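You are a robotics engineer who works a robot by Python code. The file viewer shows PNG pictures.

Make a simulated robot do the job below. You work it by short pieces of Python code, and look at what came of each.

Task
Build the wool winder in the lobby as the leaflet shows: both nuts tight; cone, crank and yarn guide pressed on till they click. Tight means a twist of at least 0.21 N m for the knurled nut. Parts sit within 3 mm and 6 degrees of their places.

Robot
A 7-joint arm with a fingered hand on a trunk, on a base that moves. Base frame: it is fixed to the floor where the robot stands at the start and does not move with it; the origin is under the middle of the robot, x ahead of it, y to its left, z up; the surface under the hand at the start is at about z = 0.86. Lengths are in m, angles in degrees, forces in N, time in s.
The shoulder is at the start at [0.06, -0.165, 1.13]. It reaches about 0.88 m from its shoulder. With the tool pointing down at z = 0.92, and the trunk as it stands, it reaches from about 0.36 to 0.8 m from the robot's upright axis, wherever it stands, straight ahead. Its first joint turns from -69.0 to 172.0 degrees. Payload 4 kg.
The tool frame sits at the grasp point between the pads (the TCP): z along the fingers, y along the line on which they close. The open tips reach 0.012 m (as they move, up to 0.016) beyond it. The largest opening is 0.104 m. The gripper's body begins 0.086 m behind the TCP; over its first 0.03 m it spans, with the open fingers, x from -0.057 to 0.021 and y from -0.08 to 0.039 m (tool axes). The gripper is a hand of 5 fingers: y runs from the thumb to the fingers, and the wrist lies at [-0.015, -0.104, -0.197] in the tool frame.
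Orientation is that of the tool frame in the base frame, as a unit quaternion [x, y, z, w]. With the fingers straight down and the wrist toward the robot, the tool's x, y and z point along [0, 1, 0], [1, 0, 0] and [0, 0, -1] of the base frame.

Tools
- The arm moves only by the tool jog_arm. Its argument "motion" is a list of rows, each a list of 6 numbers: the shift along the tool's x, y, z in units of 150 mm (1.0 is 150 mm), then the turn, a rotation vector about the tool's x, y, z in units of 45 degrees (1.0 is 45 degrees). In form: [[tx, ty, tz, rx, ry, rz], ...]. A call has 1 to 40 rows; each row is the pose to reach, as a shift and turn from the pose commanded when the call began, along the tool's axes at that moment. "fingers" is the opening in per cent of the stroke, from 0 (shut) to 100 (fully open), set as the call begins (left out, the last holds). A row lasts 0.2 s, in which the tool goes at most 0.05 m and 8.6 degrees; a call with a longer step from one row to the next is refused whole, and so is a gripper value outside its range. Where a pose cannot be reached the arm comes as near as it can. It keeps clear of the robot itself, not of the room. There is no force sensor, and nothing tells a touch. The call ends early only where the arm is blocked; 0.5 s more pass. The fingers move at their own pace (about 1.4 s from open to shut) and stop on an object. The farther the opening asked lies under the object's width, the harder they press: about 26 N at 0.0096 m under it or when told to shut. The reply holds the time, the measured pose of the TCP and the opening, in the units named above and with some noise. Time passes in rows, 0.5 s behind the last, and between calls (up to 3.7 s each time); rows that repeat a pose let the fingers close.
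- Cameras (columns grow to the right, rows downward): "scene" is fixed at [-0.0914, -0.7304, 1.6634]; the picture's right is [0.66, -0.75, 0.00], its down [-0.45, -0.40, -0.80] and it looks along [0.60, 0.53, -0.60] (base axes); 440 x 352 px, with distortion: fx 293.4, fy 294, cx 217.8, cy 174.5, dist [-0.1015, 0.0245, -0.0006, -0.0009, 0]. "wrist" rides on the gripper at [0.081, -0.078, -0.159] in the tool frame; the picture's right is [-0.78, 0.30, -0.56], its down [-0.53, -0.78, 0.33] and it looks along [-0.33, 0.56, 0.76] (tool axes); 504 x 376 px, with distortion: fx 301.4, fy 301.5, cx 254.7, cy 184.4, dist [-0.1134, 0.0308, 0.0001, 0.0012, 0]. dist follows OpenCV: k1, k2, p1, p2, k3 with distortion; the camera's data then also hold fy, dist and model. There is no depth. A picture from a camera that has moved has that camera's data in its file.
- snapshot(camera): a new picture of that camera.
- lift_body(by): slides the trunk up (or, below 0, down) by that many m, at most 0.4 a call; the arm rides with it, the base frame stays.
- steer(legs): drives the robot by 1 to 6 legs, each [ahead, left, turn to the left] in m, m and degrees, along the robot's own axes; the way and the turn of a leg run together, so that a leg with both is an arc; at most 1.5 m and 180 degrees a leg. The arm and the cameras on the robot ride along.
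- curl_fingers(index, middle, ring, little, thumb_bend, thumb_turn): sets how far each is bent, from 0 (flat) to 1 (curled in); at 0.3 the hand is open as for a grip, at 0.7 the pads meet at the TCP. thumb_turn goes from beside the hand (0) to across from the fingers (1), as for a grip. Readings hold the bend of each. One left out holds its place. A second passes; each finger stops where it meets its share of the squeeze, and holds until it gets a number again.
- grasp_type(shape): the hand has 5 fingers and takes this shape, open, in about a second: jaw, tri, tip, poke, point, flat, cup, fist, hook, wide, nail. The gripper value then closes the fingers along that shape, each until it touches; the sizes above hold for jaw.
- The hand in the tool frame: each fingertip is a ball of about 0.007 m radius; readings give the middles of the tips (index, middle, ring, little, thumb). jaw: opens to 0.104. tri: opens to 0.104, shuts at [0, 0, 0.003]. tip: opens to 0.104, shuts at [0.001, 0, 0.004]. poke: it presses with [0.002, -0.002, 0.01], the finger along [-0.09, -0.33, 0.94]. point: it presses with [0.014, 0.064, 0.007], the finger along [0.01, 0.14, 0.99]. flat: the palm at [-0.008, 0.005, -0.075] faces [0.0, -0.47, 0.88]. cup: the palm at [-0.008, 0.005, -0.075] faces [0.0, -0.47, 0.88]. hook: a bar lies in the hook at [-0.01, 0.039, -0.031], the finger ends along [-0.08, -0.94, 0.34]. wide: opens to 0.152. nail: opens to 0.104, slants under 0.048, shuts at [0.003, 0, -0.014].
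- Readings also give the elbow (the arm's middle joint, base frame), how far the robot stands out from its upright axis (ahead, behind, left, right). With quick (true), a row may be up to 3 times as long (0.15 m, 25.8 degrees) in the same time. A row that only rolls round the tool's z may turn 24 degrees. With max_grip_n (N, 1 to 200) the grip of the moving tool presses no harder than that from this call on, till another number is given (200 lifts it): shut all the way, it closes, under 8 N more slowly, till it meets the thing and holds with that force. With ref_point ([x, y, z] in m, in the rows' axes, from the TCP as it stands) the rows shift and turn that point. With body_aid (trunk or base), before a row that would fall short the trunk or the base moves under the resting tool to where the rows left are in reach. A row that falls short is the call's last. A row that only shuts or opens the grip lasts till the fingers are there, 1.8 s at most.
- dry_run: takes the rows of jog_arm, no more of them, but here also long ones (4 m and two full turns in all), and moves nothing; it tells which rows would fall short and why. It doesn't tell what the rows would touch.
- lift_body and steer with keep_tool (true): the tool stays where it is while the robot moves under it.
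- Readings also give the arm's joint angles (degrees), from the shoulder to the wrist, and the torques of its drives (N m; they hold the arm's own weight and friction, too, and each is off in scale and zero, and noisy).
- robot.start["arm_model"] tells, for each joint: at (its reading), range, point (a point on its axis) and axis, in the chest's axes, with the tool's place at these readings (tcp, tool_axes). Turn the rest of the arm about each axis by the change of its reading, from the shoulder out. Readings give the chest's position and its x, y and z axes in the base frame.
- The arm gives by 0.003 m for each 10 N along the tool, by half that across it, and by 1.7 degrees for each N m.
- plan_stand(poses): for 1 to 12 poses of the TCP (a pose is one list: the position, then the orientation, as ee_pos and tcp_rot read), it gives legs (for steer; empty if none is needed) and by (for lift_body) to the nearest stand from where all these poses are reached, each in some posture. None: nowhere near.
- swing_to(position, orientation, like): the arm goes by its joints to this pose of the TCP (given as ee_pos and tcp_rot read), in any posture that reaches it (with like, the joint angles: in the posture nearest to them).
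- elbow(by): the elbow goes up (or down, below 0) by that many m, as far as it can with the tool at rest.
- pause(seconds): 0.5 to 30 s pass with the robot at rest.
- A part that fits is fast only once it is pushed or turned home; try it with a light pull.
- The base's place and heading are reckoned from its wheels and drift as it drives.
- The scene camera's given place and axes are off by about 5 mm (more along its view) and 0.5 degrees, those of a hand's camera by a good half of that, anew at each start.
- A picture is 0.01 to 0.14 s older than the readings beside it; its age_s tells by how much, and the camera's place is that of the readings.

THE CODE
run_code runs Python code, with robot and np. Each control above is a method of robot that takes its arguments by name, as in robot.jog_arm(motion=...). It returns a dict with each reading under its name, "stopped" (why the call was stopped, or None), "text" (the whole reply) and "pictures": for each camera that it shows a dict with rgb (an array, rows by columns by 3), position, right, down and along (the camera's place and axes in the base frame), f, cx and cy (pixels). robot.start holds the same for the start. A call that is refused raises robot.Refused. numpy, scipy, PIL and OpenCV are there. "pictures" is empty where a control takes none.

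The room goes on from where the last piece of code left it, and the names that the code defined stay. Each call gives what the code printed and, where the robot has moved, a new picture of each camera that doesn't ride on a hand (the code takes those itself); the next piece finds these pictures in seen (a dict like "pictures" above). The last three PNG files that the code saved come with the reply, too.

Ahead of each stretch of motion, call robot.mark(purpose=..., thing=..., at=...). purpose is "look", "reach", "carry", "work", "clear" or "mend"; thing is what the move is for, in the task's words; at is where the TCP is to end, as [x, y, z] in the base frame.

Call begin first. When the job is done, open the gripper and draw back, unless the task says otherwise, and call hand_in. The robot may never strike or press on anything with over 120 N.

Request:
begin()

```text
The code runs in /workdir/runs/start0.
t: 0.0
ee_pos: [0.4519, -0.0067, 1.1488]
tcp_rot: [0.707, 0.707, 0.001, -0.002]
finger_gap: 0.1036
shape: jaw
bend: [0.3, 0.3, 0.3, 0.3, 0.3, 0.97]
fingertips: [[0.0053, 0.058, 0.004], [-0.0113, 0.0587, 0.0038], [-0.0277, 0.0593, 0.0003], [-0.0431, 0.0569, -0.0185], [-0.0001, -0.0591, 0.0021]]
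joint angles: [137.6, 32.1, -101.6, 115.3, 95.5, -80.9, 81.8]
joint torques: [12.4, -1.08, 5.44, -4.11, -0.76, 0.16, 0.04]
elbow: [0.2655, -0.3278, 1.3462]
trunk travel left (down, up): [-0.625, 0.285]
robot x, y, heading: [-0.0014, 0.0002, 0.3]
stands out: [0.529, 0.24, 0.24, 0.399]
chest position: [0.0019, -0.0029, 1.1304]
chest axes: [[1.0, 0.0, -0.0021], [0.0, 1.0, 0.0019], [0.0021, -0.0019, 1.0]]
at 0 s; pictures: scene
```

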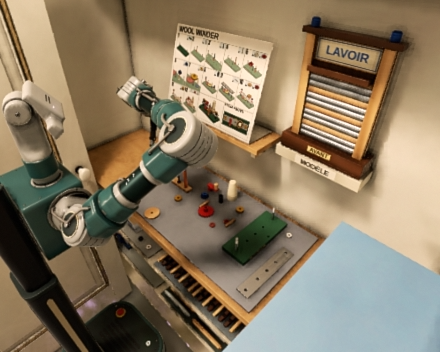

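```python
import numpy as np, cv2, json
from PIL import Image
print(robot.start.keys())
print(robot.start['arm_model'])
print(robot.start['text'])
def save(p,name,scale=2,crop=None):
    im=p['rgb']
    if crop: 
        x0,y0,x1,y1=crop; im=im[y0:y1,x0:x1]
    im=cv2.resize(im,None,fx=scale,fy=scale,interpolation=cv2.INTER_CUBIC)
    Image.fromarray(im).save(name)
s=robot.snapshot(camera='scene'); w=robot.snapshot(camera='wrist')
print(s['text']); print(w['text'])
ps=s['pictures']['scene']; pw=w['pictures']['wrist']
print({k:v for k,v in pw.items() if k!='rgb'})
print({k:v for k,v in ps.items() if k!='rgb'})
save(ps,'s.png',3); save(pw,'w.png',3)
```

```text
dict_keys(['stopped', 'text', 't', 'ee_pos', 'tcp_rot', 'finger_gap', 'shape', 'bend', 'fingertips', 'joint angles', 'joint torques', 'elbow', 'trunk travel left (down, up)', 'robot x, y, heading', 'stands out', 'chest position', 'chest axes', 'pictures', 'arm_model'])
{'at': [137.58, 32.14, -101.63, 115.3, 95.55, -80.88, 81.79], 'range': [[-66.0, 170.0], [-23.0, 147.0], [-147.0, 147.0], [2.0, 144.0], [-164.0, 164.0], [-115.0, 115.0], [-172.0, 172.0]], 'point': [[0.0576, -0.0928, 0.0002], [0.0576, -0.1628, 0.0003], [0.1158, -0.217, 0.0643], [0.2614, -0.3267, 0.2186], [0.2973, -0.2292, 0.2276], [0.3426, -0.0165, 0.218], [0.3759, -0.0167, 0.1742]], 'axis': [[0.0, -1.0, 0.0019], [0.7396, -0.0013, -0.6731], [0.5699, -0.5308, 0.6273], [-0.6522, 0.1721, 0.7382], [0.2084, 0.9771, -0.0438], [0.7885, -0.1413, 0.5986], [0.6044, -0.0023, -0.7967]], 'slides': [False, False, False, False, False, False, False], 'tcp': [0.4477, -0.0021, 0.0211], 'tool_axes': [[0.0002, 1.0, -0.0027], [1.0, -0.0002, 0.0033], [0.0033, -0.0027, -1.0]]}
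t: 0.0
ee_pos: [0.4519, -0.0067, 1.1488]
tcp_rot: [0.707, 0.707, 0.001, -0.002]
finger_gap: 0.1036
shape: jaw
bend: [0.3, 0.3, 0.3, 0.3, 0.3, 0.97]
fingertips: [[0.0053, 0.058, 0.004], [-0.0113, 0.0587, 0.0038], [-0.0277, 0.0593, 0.0003], [-0.0431, 0.0569, -0.0185], [-0.0001, -0.0591, 0.0021]]
joint angles: [137.6, 32.1, -101.6, 115.3, 95.5, -80.9, 81.8]
joint torques: [12.4, -1.08, 5.44, -4.11, -0.76, 0.16, 0.04]
elbow: [0.2655, -0.3278, 1.3462]
trunk travel left (down, up): [-0.625, 0.285]
robot x, y, heading: [-0.0014, 0.0002, 0.3]
stands out: [0.529, 0.24, 0.24, 0.399]
chest position: [0.0019, -0.0029, 1.1304]
chest axes: [[1.0, 0.0, -0.0021], [0.0, 1.0, 0.0019], [0.0021, -0.0019, 1.0]]
taken
taken
{'position': array([0.3751, 0.0751, 1.3091]), 'right': array([ 0.2967, -0.777 ,  0.5551]), 'down': array([-0.7774, -0.5342, -0.3321]), 'along': array([ 0.5546, -0.3331, -0.7625]), 'f': 301.4, 'cx': 254.7, 'cy': 184.4, 'fy': 301.5, 'dist': array([-1.134e-01,  3.080e-02,  1.000e-04,  1.200e-03,  0.000e+00]), 'model': 'radial', 'age_s': 0.032}
{'position': array([-0.0914, -0.7304,  1.6634]), 'right': array([ 0.6632, -0.7485,  0.    ]), 'down': array([-0.4477, -0.3966, -0.8014]), 'along': array([ 0.5998,  0.5315, -0.5981]), 'f': 293.4, 'cx': 217.8, 'cy': 174.5, 'fy': 294.0, 'dist': array([-0.1015,  0.0245, -0.0006, -0.0009,  0.    ]), 'model': 'radial', 'age_s': 0.031}
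at 0 s; pictures: s.png, w.png
```

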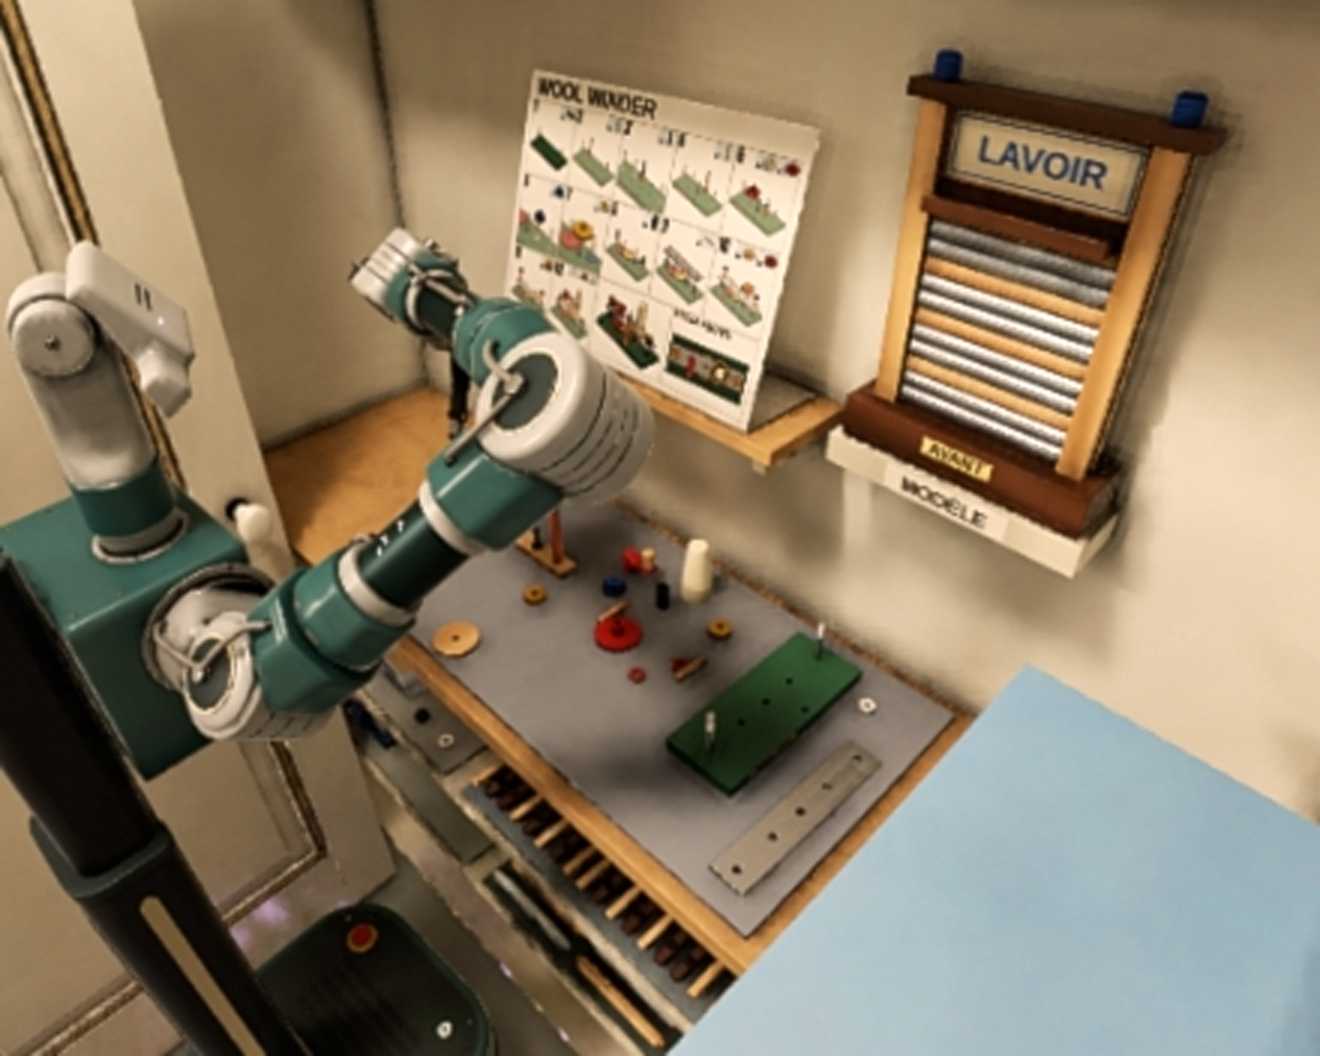

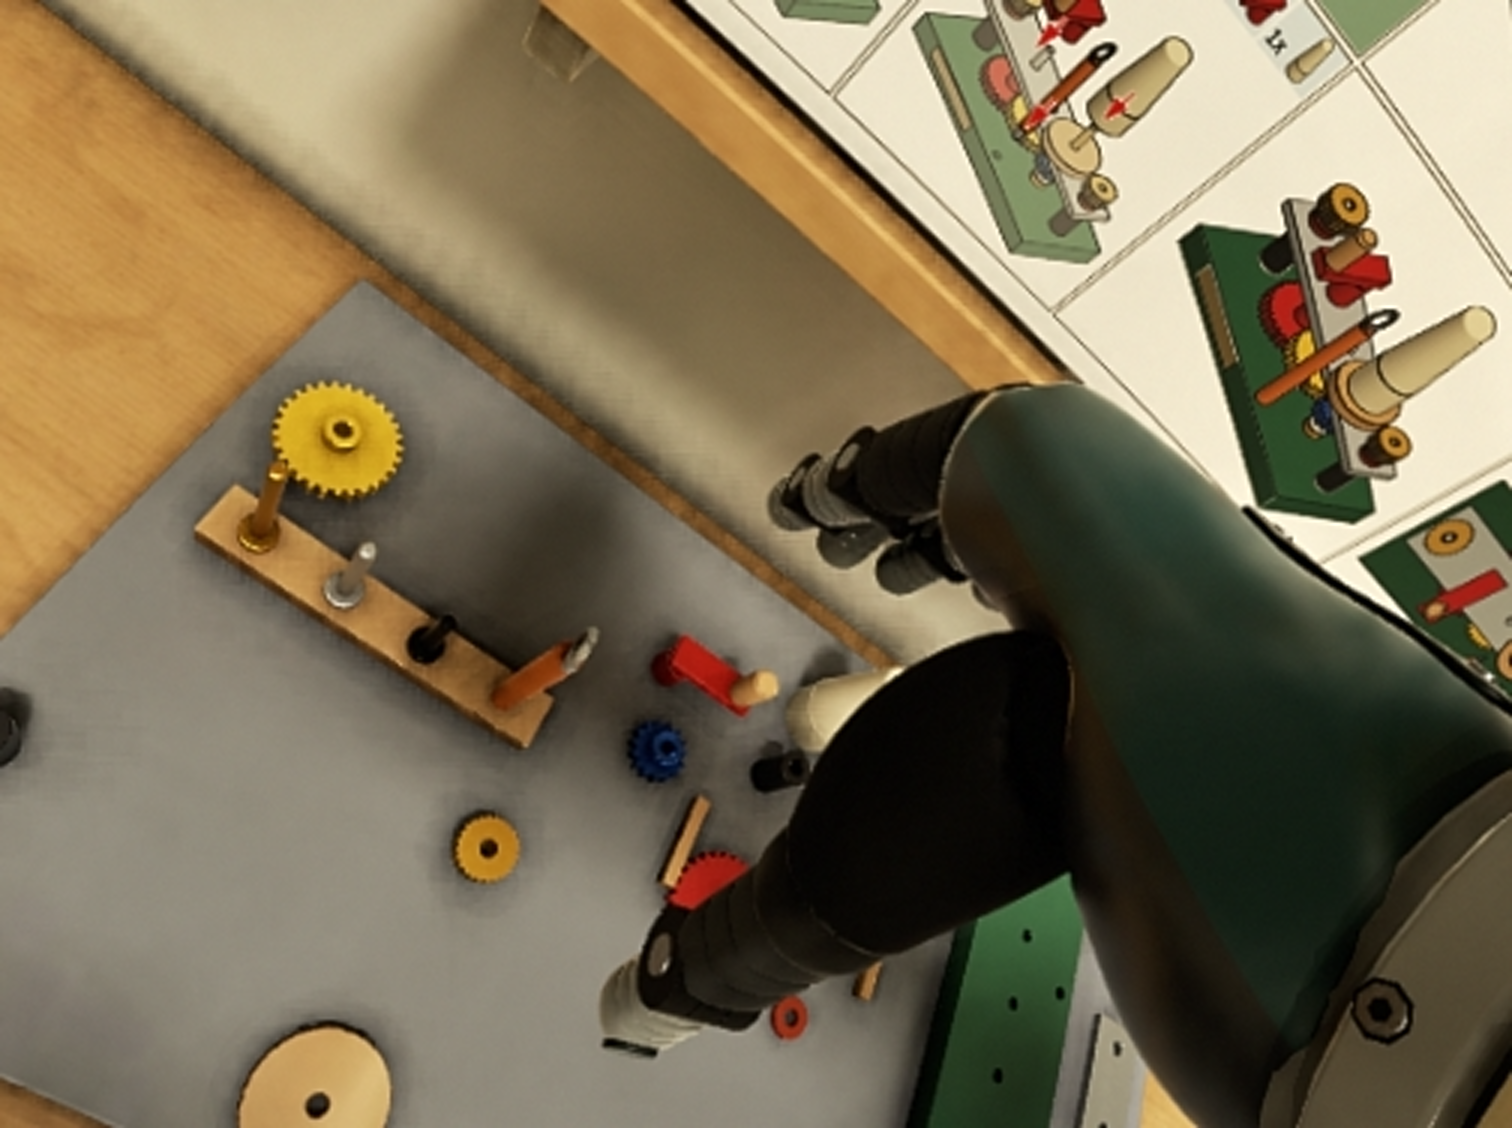

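```python
from scipy.spatial.transform import Rotation as Rot
def K(p): return np.array([[p['f'],0,p['cx']],[0,p['fy'],p['cy']],[0,0,1.]])
def Rc(p): return np.stack([p['right'],p['down'],p['along']],1)
def ray(p,uv):
    uv=np.array(uv,float).reshape(-1,1,2)
    n=cv2.undistortPointsIter(uv,K(p),np.array(p['dist'],float),None,None,(3,50,1e-9)).reshape(-1,2)
    d=np.c_[n,np.ones(len(n))]@Rc(p).T
    d/=np.linalg.norm(d,axis=1,keepdims=True)
    return d[0] if len(d)==1 else d
def onz(p,uv,z):
    d=np.atleast_2d(ray(p,uv)); o=p['position']
    r=o+d*((z-o[2])/d[:,2])[:,None]
    return r[0] if len(r)==1 else r
def proj(p,X):
    X=np.atleast_2d(np.array(X,float)); c=(X-p['position'])@Rc(p)
    uv,_=cv2.projectPoints(c,np.zeros(3),np.zeros(3),K(p),np.array(p['dist'],float))
    uv=uv.reshape(-1,2)
    return uv[0] if len(uv)==1 else uv
def tri(obs):
    A=np.zeros((3,3));b=np.zeros(3)
    for p,uv in obs:
        d=ray(p,uv);M=np.eye(3)-np.outer(d,d);A+=M;b+=M@p['position']
    X=np.linalg.solve(A,b)
    return X,[np.round(proj(p,X)-np.array(uv),1).tolist() for p,uv in obs]
def snap(cam,n=6):
    ims=[];P=[]
    for i in range(n):
        p=robot.snapshot(camera=cam)['pictures'][cam]; ims.append(p['rgb'].astype(float));P.append(p)
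    q=dict(p); q['rgb']=np.clip(np.mean(ims,0)+.5,0,255).astype(np.uint8)
    for k in ['position','right','down','along']: q[k]=np.mean([a[k] for a in P],0)
    q['spread']=np.std([a['position'] for a in P],0)
    return q
np.set_printoptions(precision=4,suppress=True,linewidth=150)
S0=snap('scene',12); W0=snap('wrist',12)
print(W0['spread'])
f=lambda u,v:((u-1)/3,(v-1)/3)
for n,a,b in [('nut',(535,593),(487,848)),('disc',(456,637),(317,1103)),('redwash',(637,675),(789,1017)),('hole',(741,722),(997,1075)),('hole2',(766,701),(1013,1003)),('hole3',(789,681),(1027,935)),('holeg',(804,709),(1060,993))]:
    print(n,tri([(S0,f(*a)),(W0,f(*b))]))
for n,a in [('cornerA',(748,935)),('cornerB',(953,714)),('base1',(668,742)),('base2',(727,785)),('base3',(862,672)),('base4',(803,632)),('br1',(710,868)),('br2',(740,893)),('br3',(882,762)),('br4',(852,740)),('wash',(867,705))]:
    print(n,onz(S0,f(*a),0.86))
save(S0,'s.png',6,(160,10,290,160)); save(S0,'s2.png',6,(130,160,330,320))
```

```text
[0. 0. 0.]
nut (array([ 0.4572, -0.0307,  0.8966]), [[-0.6, 0.3], [1.5, -1.2]])
disc (array([ 0.3402, -0.013 ,  0.8904]), [[-0.2, 0.0], [0.5, -0.4]])
redwash (array([ 0.4484, -0.2212,  0.8811]), [[-0.6, 0.4], [1.2, -1.1]])
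hole (array([ 0.4628, -0.3668,  0.8942]), [[-0.7, 0.6], [1.2, -1.2]])
hole2 (array([ 0.5061, -0.3699,  0.8946]), [[-0.7, 0.7], [1.3, -1.3]])
hole3 (array([ 0.5495, -0.3723,  0.8949]), [[-0.6, 0.6], [1.2, -1.2]])
holeg (array([ 0.5251, -0.4102,  0.8949]), [[-0.6, 0.6], [1.1, -1.1]])
cornerA [ 0.2845 -0.5167  0.86  ]
cornerB [ 0.6679 -0.5369  0.86  ]
base1 [ 0.4116 -0.3057  0.86  ]
base2 [ 0.409  -0.3938  0.86  ]
base3 [ 0.6558 -0.4167  0.86  ]
base4 [ 0.6673 -0.3197  0.86  ]
br1 [ 0.3169 -0.4441  0.86  ]
br2 [ 0.3147 -0.484   0.86  ]
br3 [ 0.5491 -0.5077  0.86  ]
br4 [ 0.5541 -0.4648  0.86  ]
wash [ 0.6123 -0.4501  0.86  ]
at 0 s; pictures: s.png, s2.png
```

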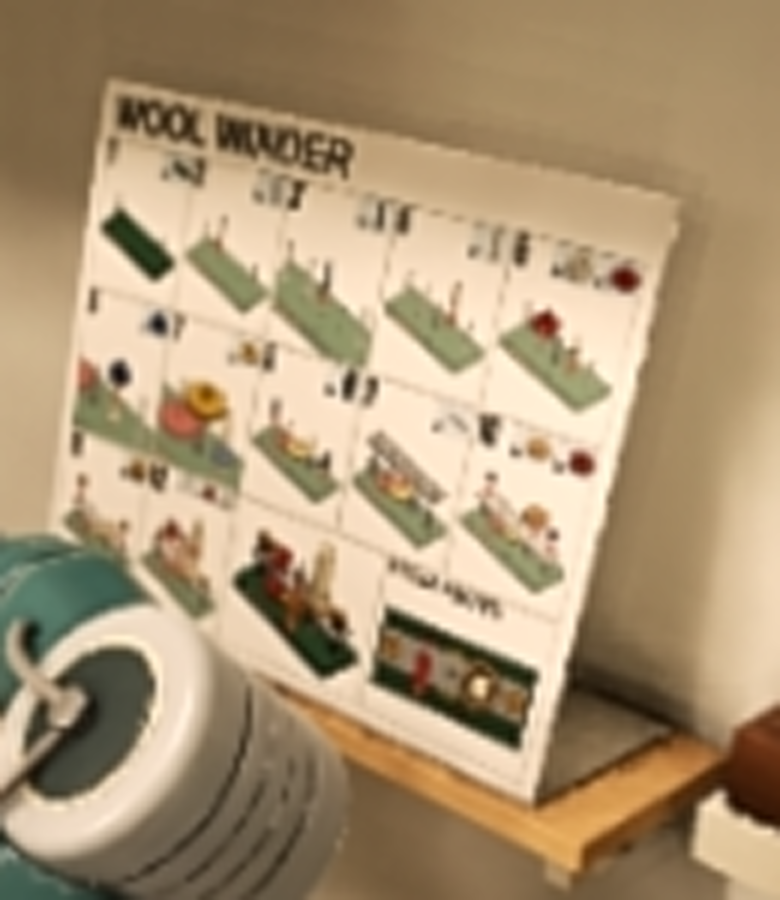

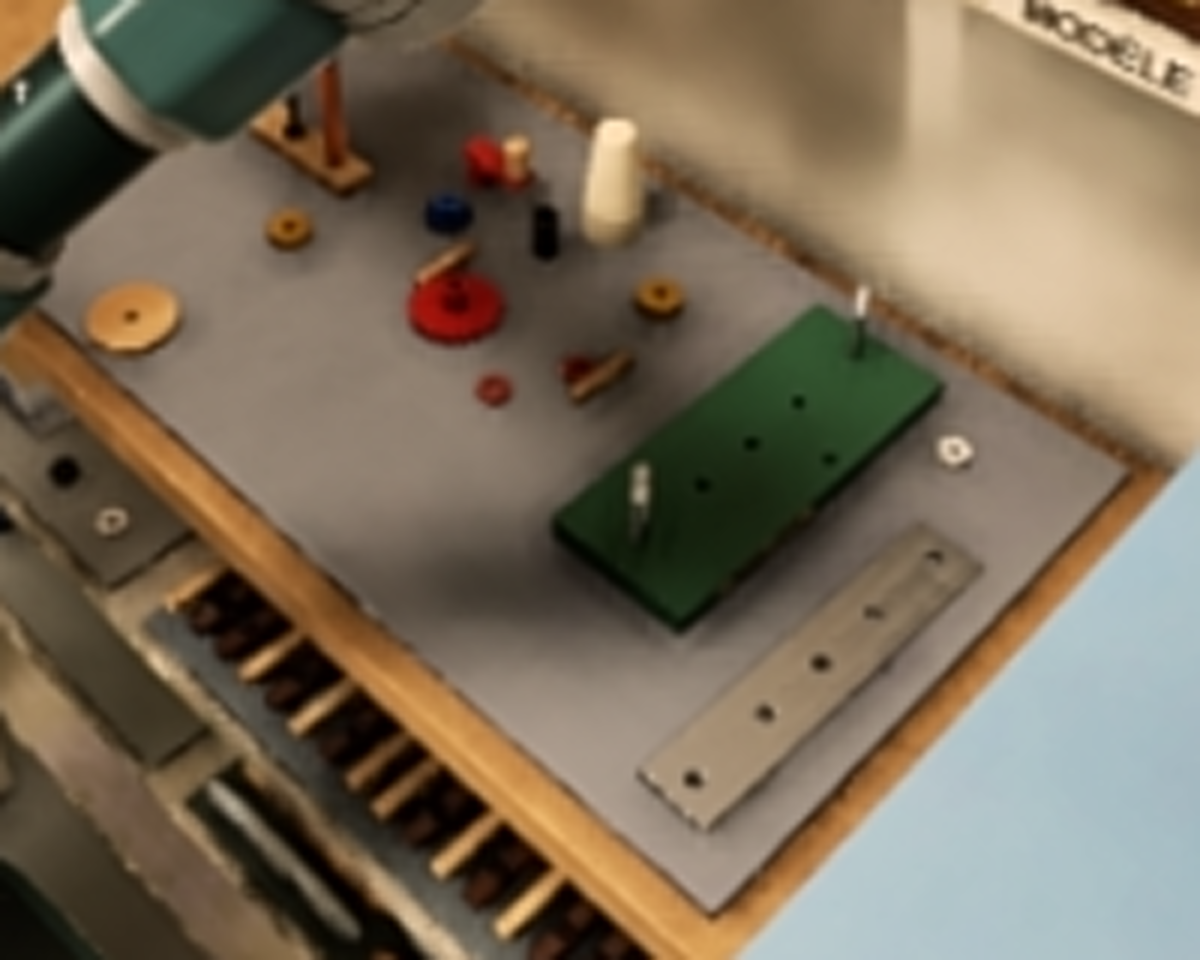

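```python
g=lambda u,v:((u-2.5)/6+160,(v-2.5)/6+10)
for n,a,b in [('conetop',(325,545),(1478,320)),('basecorner',(235,582),(1180,240)),('basecorner2',(330,675),(1270,512)),('fromabove',(386,610),(1362,557))]:
    print(n,tri([(S0,g(*a)),(W0,f(*b))]))
for n,a in [('TL',(108,78)),('TR',(680,200)),('BR',(535,803)),('shelfFR',(583,845)),('shelfBR',(735,745))]:
    d=ray(S0,g(*a)); o=S0['position']
    print(n,[ (o+d*(x-o[0])/d[0]).round(3) for x in (0.56,0.6,0.64,0.68,0.72)])
```

```text
conetop (array([ 0.5952, -0.1033,  1.2717]), [[-0.1, 1.8], [6.6, -6.3]])
basecorner (array([ 0.5899, -0.0351,  1.2318]), [[-0.3, 1.6], [5.4, -6.5]])
basecorner2 (array([ 0.5769, -0.121 ,  1.2038]), [[-0.6, 1.8], [5.4, -5.3]])
fromabove (array([ 0.5834, -0.1501,  1.2316]), [[-2.2, 7.1], [22.2, -19.0]])
TL [array([0.56 , 0.011, 1.512]), array([0.6  , 0.057, 1.503]), array([0.64 , 0.102, 1.494]), array([0.68 , 0.148, 1.485]), array([0.72 , 0.193, 1.475])]
TR [array([ 0.56 , -0.333,  1.502]), array([ 0.6  , -0.309,  1.492]), array([ 0.64 , -0.284,  1.482]), array([ 0.68 , -0.26 ,  1.472]), array([ 0.72 , -0.235,  1.462])]
BR [array([ 0.56 , -0.281,  1.197]), array([ 0.6  , -0.254,  1.169]), array([ 0.64 , -0.226,  1.14 ]), array([ 0.68 , -0.199,  1.112]), array([ 0.72 , -0.171,  1.083])]
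shelfFR [array([ 0.56 , -0.313,  1.185]), array([ 0.6  , -0.287,  1.156]), array([ 0.64 , -0.262,  1.126]), array([ 0.68 , -0.236,  1.097]), array([ 0.72 , -0.211,  1.068])]
shelfBR [array([ 0.56 , -0.391,  1.272]), array([ 0.6  , -0.37 ,  1.248]), array([ 0.64 , -0.349,  1.224]), array([ 0.68 , -0.328,  1.2  ]), array([ 0.72 , -0.307,  1.175])]
at 0 s; pictures: none, as the robot has not moved
```

```python
st=robot.start
class G: pass
G.p=np.array(st['ee_pos'],float); G.R=Rot.from_quat(st['tcp_rot']).as_matrix()
G.last=st
R0=np.array([[0,1,0],[1,0,0],[0,0,-1.]])
print(G.R)
Rt=Rot.from_quat(st['tcp_rot']).as_matrix()
CAMp=Rt.T@(W0['position']-np.array(st['ee_pos'])); CAMR=Rt.T@Rc(W0)
print(CAMp,CAMR.T)
def rz(a): return Rot.from_euler('z',a,degrees=True).as_matrix()
def ry(a): return Rot.from_euler('y',a,degrees=True).as_matrix()
def rx(a): return Rot.from_euler('x',a,degrees=True).as_matrix()
def fakecam(p,R):
    q=dict(W0); q['position']=p+R@CAMp; M=R@CAMR
    q['right'],q['down'],q['along']=M[:,0],M[:,1],M[:,2]; return q
def row(p,R,p0=None,Rr=None):
    p0=G.p if p0 is None else p0; Rr=G.R if Rr is None else Rr
    return list((Rr.T@(np.array(p)-p0))/0.15)+list(np.degrees(Rot.from_matrix(Rr.T@R).as_rotvec())/45)
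def dry(poses):
    r=robot.dry_run(motion=[[float(x) for x in row(p,R)] for p,R in poses]); return r
LF=np.array([[0.65,0.11,1.49],[0.65,-0.28,1.48],[0.58,-0.27,1.18],[0.58,0.11,1.18]])
for pitch,yaw,cp in [(45,0,(0.30,0.0,1.36)),(45,-10,(0.30,-0.02,1.36)),(40,-10,(0.30,-0.06,1.36)),(50,0,(0.32,-0.08,1.30))]:
    R=rz(yaw)@ry(-pitch)@R0; p=np.array(cp)-R@CAMp
    print(pitch,yaw,p,proj(fakecam(p,R),LF).round().tolist())
    r=dry([(p,R)]); print(r['text'])
print(r.keys())
```

```text
[[ 0.      1.     -0.0014]
 [ 1.      0.      0.0042]
 [ 0.0042 -0.0014 -1.    ]]
[ 0.0825 -0.077  -0.1598] [[-0.7746  0.2959 -0.5588]
 [-0.5356 -0.7769  0.3309]
 [-0.3363  0.5557  0.7603]]
45 0 [ 0.4675 -0.0825  1.3014] [[182.0, -92.0], [417.0, 145.0], [292.0, 337.0], [-17.0, 178.0]]
every row is in reach
fingertips at the last pose, as now bent (base frame): [[0.51, -0.074, 1.342], [0.511, -0.091, 1.342], [0.508, -0.108, 1.345], [0.494, -0.123, 1.357], [0.427, -0.081, 1.26]]
45 -10 [ 0.4506 -0.1303  1.3014] [[96.0, -196.0], [363.0, 104.0], [243.0, 296.0], [-135.0, 140.0]]
every row is in reach
fingertips at the last pose, as now bent (base frame): [[0.493, -0.13, 1.342], [0.492, -0.147, 1.342], [0.486, -0.163, 1.345], [0.469, -0.175, 1.357], [0.41, -0.122, 1.26]]
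40 -10 [ 0.445  -0.1693  1.2871] [[17.0, -406.0], [367.0, 65.0], [231.0, 264.0], [-190.0, 78.0]]
every row is in reach
fingertips at the last pose, as now bent (base frame): [[0.491, -0.169, 1.324], [0.489, -0.186, 1.324], [0.484, -0.203, 1.327], [0.468, -0.215, 1.34], [0.401, -0.16, 1.249]]
50 0 [ 0.492  -0.1625  1.2563] [[123.0, -206.0], [399.0, 89.0], [269.0, 311.0], [-147.0, 85.0]]
every row is in reach
fingertips at the last pose, as now bent (base frame): [[0.531, -0.154, 1.3], [0.532, -0.171, 1.301], [0.529, -0.188, 1.303], [0.513, -0.203, 1.314], [0.455, -0.161, 1.211]]
dict_keys(['stopped', 'text', 'every row is in reach', 'fingertips at the last pose, as now bent (base frame)', 'pictures'])
at 0 s; pictures: scene
```

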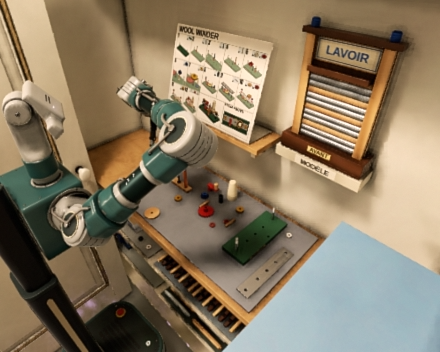

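```python
mask=np.zeros((376,504),np.uint8)
poly=np.array([(765,480),(980,385),(1090,380),(1260,510),(1512,690),(1512,1128),(1150,1128),(1070,890),(760,1040),(600,1060),(595,990),(670,900),(800,790),(850,700),(980,630),(820,570)])/3
cv2.fillPoly(mask,[poly.astype(np.int32)],1)
free=np.pad(1-mask,1); dt=cv2.distanceTransform(free,cv2.DIST_L2,3)[1:-1,1:-1]
def lp(u,v): # u 0..1 left->right, v 0..1 top->bottom
    return (LF[0]*(1-u)+LF[1]*u)*(1-v)+(LF[3]*(1-u)+LF[2]*u)*v
nrm=np.cross(LF[1]-LF[0],LF[3]-LF[0]); nrm/=np.linalg.norm(nrm); 
if nrm[0]>0:nrm=-nrm
tips=np.array(st['fingertips'])
rng=np.random.default_rng(0)
def score(x,pts):
    R=rz(x[3])@ry(-x[4])@rx(x[5])@R0; p=x[:3]
    c=fakecam(p,R); cc=(pts-c['position'])@Rc(c)
    if (cc[:,2]<0.05).any() or (np.abs(cc[:,:2]/cc[:,2:])>1.1).any(): return -1e3
    uv=proj(c,pts); 
    pen=0
    for u,v in uv:
        if u<0 or v<0 or u>503 or v>375: pen+=10+max(-u,-v,u-503,v-375)
        else: pen+=max(0,6-dt[int(v),int(u)])*2
    cl=min(((tips@R.T+p)-LF[0])@nrm); pen+=max(0,0.07-cl)*2000
    d=pts-c['position']; dist=np.linalg.norm(d,axis=1); res=301/dist*np.sqrt(np.abs(d@nrm)/dist)/10
    return res.min()-pen-0.1*abs(x[3])-0.1*abs(x[5])-0.05*abs(x[4])
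def search(pts):
    best=None
    for k in range(6):
        x=np.array([0.45,-0.1,1.35,0,55,0])+rng.normal(size=6)*[.03,.08,.04,15,10,15]; s=score(x,pts)
        for i in range(2500):
            y=x+rng.normal(size=6)*np.array([.02,.02,.02,5,5,5])*rng.choice([1,.3,.1]); t=score(y,pts)
            if t>s:x,s=y,t
        if best is None or s>best[0]:best=(s,x)
    return best
for name,(u0,u1,v0,v1) in dict(all=(0,1,0.1,0.95),left=(0,0.6,0.1,0.95),right=(0.4,1,0.1,0.95),top=(0,1,.1,.66)).items():
    pts=np.array([lp(u,v) for u in np.linspace(u0,u1,5) for v in np.linspace(v0,v1,5)])
    print(name,search(pts))
```

```text
all (np.float64(41.395871584780664), array([ 0.2448, -0.0935,  1.4045,  0.2046, 55.0433, -1.8905]))
left (np.float64(65.18023314338305), array([  0.4449,  -0.0864,   1.3354, -11.505 ,  46.5451,  19.1802]))
right (np.float64(67.46403859792902), array([  0.4487,  -0.2276,   1.331 , -15.7674,  45.542 ,  21.379 ]))
top (np.float64(53.29392707610626), array([ 0.3605, -0.1552,  1.4271,  9.9465, 47.388 , -6.6219]))
at 0 s; pictures: none, as the robot has not moved
```

```python
from scipy.interpolate import PchipInterpolator
def path(way,v=0.04,w=7.5,p0=None,Rs=None,minrows=1,ease=True):
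    """way: list of (p,R); returns poses, one a row"""
    P=[np.array(G.p if p0 is None else p0,float)]+[np.array(a[0],float) for a in way]
    Rl=[G.R if Rs is None else Rs]+[a[1] for a in way]
    seg=[max(np.linalg.norm(P[i+1]-P[i])/v,np.degrees(Rot.from_matrix(Rl[i].T@Rl[i+1]).magnitude())/w,1e-3) for i in range(len(way))]
    s=np.r_[0,np.cumsum(seg)]
    fp=PchipInterpolator(s,np.array(P)) if len(way)>1 else (lambda t:P[0]+(P[1]-P[0])*t/s[1])
    def fR(t):
        i=min(np.searchsorted(s,t,side='right')-1,len(way)-1)
        a=(t-s[i])/(s[i+1]-s[i]); return Rl[i]@Rot.from_rotvec(a*Rot.from_matrix(Rl[i].T@Rl[i+1]).as_rotvec()).as_matrix()
    n=max(int(np.ceil(s[-1]+(1 if ease and s[-1]>2 else 0))),minrows)
    while True:
        if ease and n>=3:
            k=np.ones(n); k[0]=0.55; k[-1]=0.45; ts=np.cumsum(k)/k.sum()*s[-1]
        else: ts=np.arange(1,n+1)/n*s[-1]
        ts[-1]=s[-1]
        out=[(np.array(fp(t)),fR(t)) for t in ts]
        pr=[(P[0],Rl[0])]+out
        if all(np.linalg.norm(a[0]-b[0])<0.0495 and np.degrees(Rot.from_matrix(a[1].T@b[1]).magnitude())<8.5 for a,b in zip(pr,pr[1:])): return out
        n+=1
def meas(r=None):
    r=G.last if r is None else r
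    return np.array(r['ee_pos']),Rot.from_quat(r['tcp_rot']).as_matrix()
LOG=[]
def report(r):
    p,R=meas(r)
    print('t',r['t'],'stop',r['stopped'],'pos',p,'err mm',((p-G.p)*1e3).round(1),'rot',np.degrees(Rot.from_matrix(R@G.R.T).as_rotvec()).round(1),'gap',r['finger_gap'],'q',r['joint angles'])
def run(poses,quiet=False,**kw):
    r=None
    for i in range(0,len(poses),40):
        ch=poses[i:i+40]
        r=robot.jog_arm(motion=[[float(x) for x in row(p,R)] for p,R in ch],**kw)
        G.last=r
        G.p,G.R=np.array(ch[-1][0],float),ch[-1][1]
        LOG.append((G.p.copy(),G.R.copy(),{k:v for k,v in r.items() if k!='pictures'}))
        if not quiet: report(r)
        if r['stopped']:
            print(r['text']); G.p,G.R=meas(r); raise RuntimeError('stopped')
    return r
def go(way,v=0.04,w=7.5,minrows=1,**kw): return run(path(way,v,w,minrows=minrows),**kw)
def chk(way,**k):
    ps=path(way,**k); 
    if len(ps)>40: ps=[ps[int(round(i))] for i in np.linspace(0,len(ps)-1,40)]
    r=dry(ps); print(len(ps),r['text'].split('fingertips')[0]); return r
def mark(purpose,thing,at): robot.mark(purpose=purpose,thing=thing,at=[float(x) for x in at])
RL=rz(-11.5)@ry(-46.5)@rx(19)@R0; pL=np.array([0.44,-0.086,1.338])
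way=[((0.425,-0.04,1.24),rz(-5)@ry(-23)@rx(9)@R0),(pL,RL)]
r=chk(way)
if 'every row is in reach' in r['text']:
    mark('look','leaflet',pL)
    r=go(way); print(r['text']); print(r['pictures'].keys())
    W1=snap('wrist',10); save(W1,'w.png',3)
```

```text
8 every row is in reach

t 2.8 stop None pos [ 0.4389 -0.0847  1.3376] err mm [-1.1  1.3 -0.4] rot [-0.3 -0.2  0.1] gap 0.1038 q [149.5, 53.3, -91.8, 131.5, 63.9, -80.0, 92.1]
t: 2.8
ee_pos: [0.4389, -0.0847, 1.3376]
tcp_rot: [0.659, 0.625, 0.364, 0.208]
finger_gap: 0.1038
shape: jaw
bend: [0.3, 0.3, 0.3, 0.3, 0.3, 0.97]
fingertips: [[0.0053, 0.058, 0.004], [-0.0113, 0.0587, 0.0038], [-0.0277, 0.0593, 0.0003], [-0.0431, 0.0569, -0.0185], [-0.0001, -0.0591, 0.0021]]
joint angles: [149.5, 53.3, -91.8, 131.5, 63.9, -80.0, 92.1]
joint torques: [7.86, -5.09, 4.08, -4.81, -1.1, 0.24, -0.01]
elbow: [0.1742, -0.4256, 1.3171]
joints allow a turn about the tool's z of: [100.0, -240.0]
trunk travel left (down, up): [-0.625, 0.285]
robot x, y, heading: [-0.0014, 0.0002, 0.3]
stands out: [0.491, 0.24, 0.24, 0.493]
chest position: [0.0023, -0.0021, 1.1303]
chest axes: [[1.0, 0.0, -0.0013], [0.0, 1.0, 0.0026], [0.0013, -0.0026, 1.0]]
dict_keys([])
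at 3 s; pictures: scene, w.png
```

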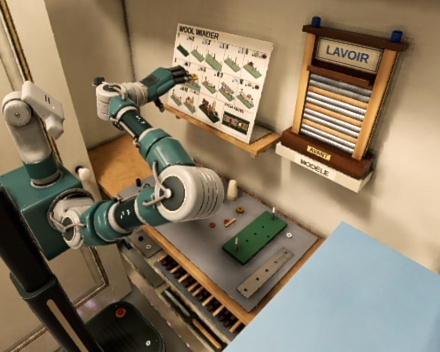

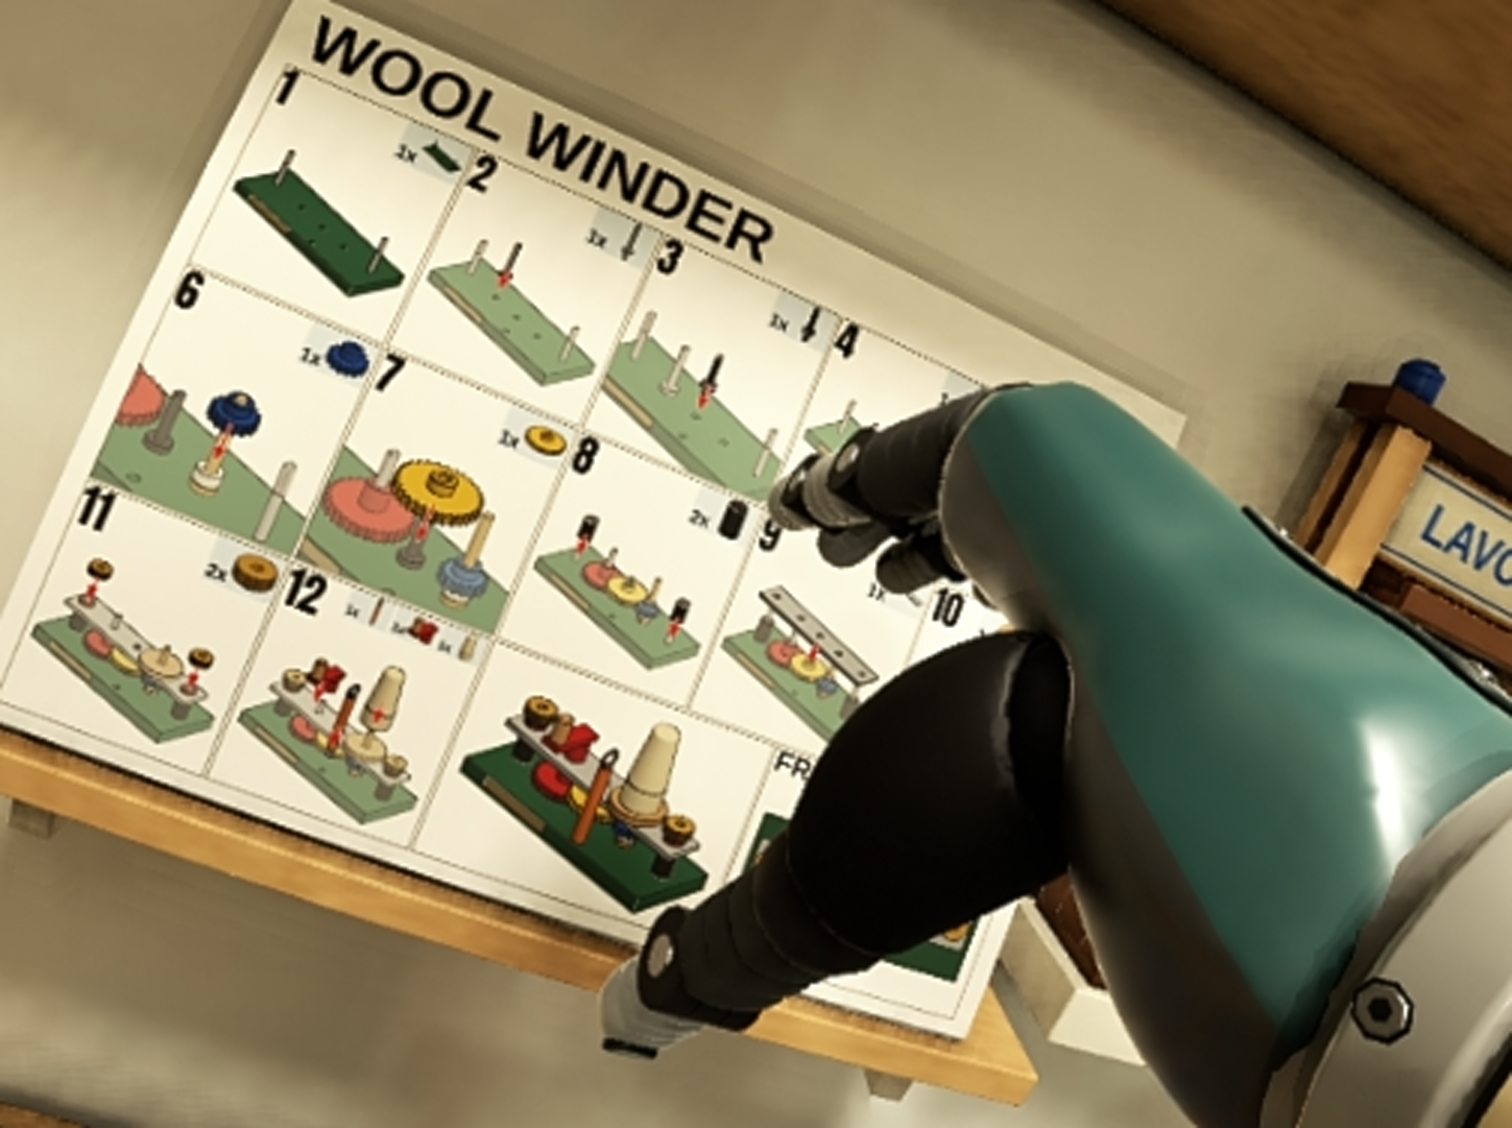

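```python
S1=snap('scene',12)
for n,a,b in [('TR',(680,200),(1187,417)),('BR',(535,803),(965,1037)),('shelfFRtop',(583,845),(1035,1080))]:
    print(n,tri([(S0,g(*a)),(W1,f(*b))]))
for n,a,b in [('conetop',(1478,320),(668,733)),('basecorner',(1180,240),(463,760)),('basecorner2',(1270,512),(636,908))]:
    print(n,tri([(W0,f(*a)),(W1,f(*b))]))
save(W1,'a.png',8,(60,20,270,180)); save(W1,'b.png',7,(0,100,250,310)); save(S1,'s.png',6,(110,160,330,320))
```

```text
TR (array([ 0.6412, -0.2846,  1.4781]), [[0.2, 1.5], [0.5, -2.9]])
BR (array([ 0.5636, -0.2772,  1.1894]), [[-0.6, 1.3], [0.5, -3.5]])
shelfFRtop (array([ 0.5544, -0.3146,  1.1828]), [[-0.7, 1.5], [0.5, -4.1]])
conetop (array([ 0.5959, -0.1071,  1.2652]), [[-0.4, 0.6], [-0.0, -0.4]])
basecorner (array([ 0.5904, -0.0365,  1.2274]), [[1.4, -2.2], [-0.2, 1.6]])
basecorner2 (array([ 0.5704, -0.1179,  1.2006]), [[0.4, -0.4], [-0.1, 0.4]])
at 3 s; pictures: a.png, b.png, s.png
```

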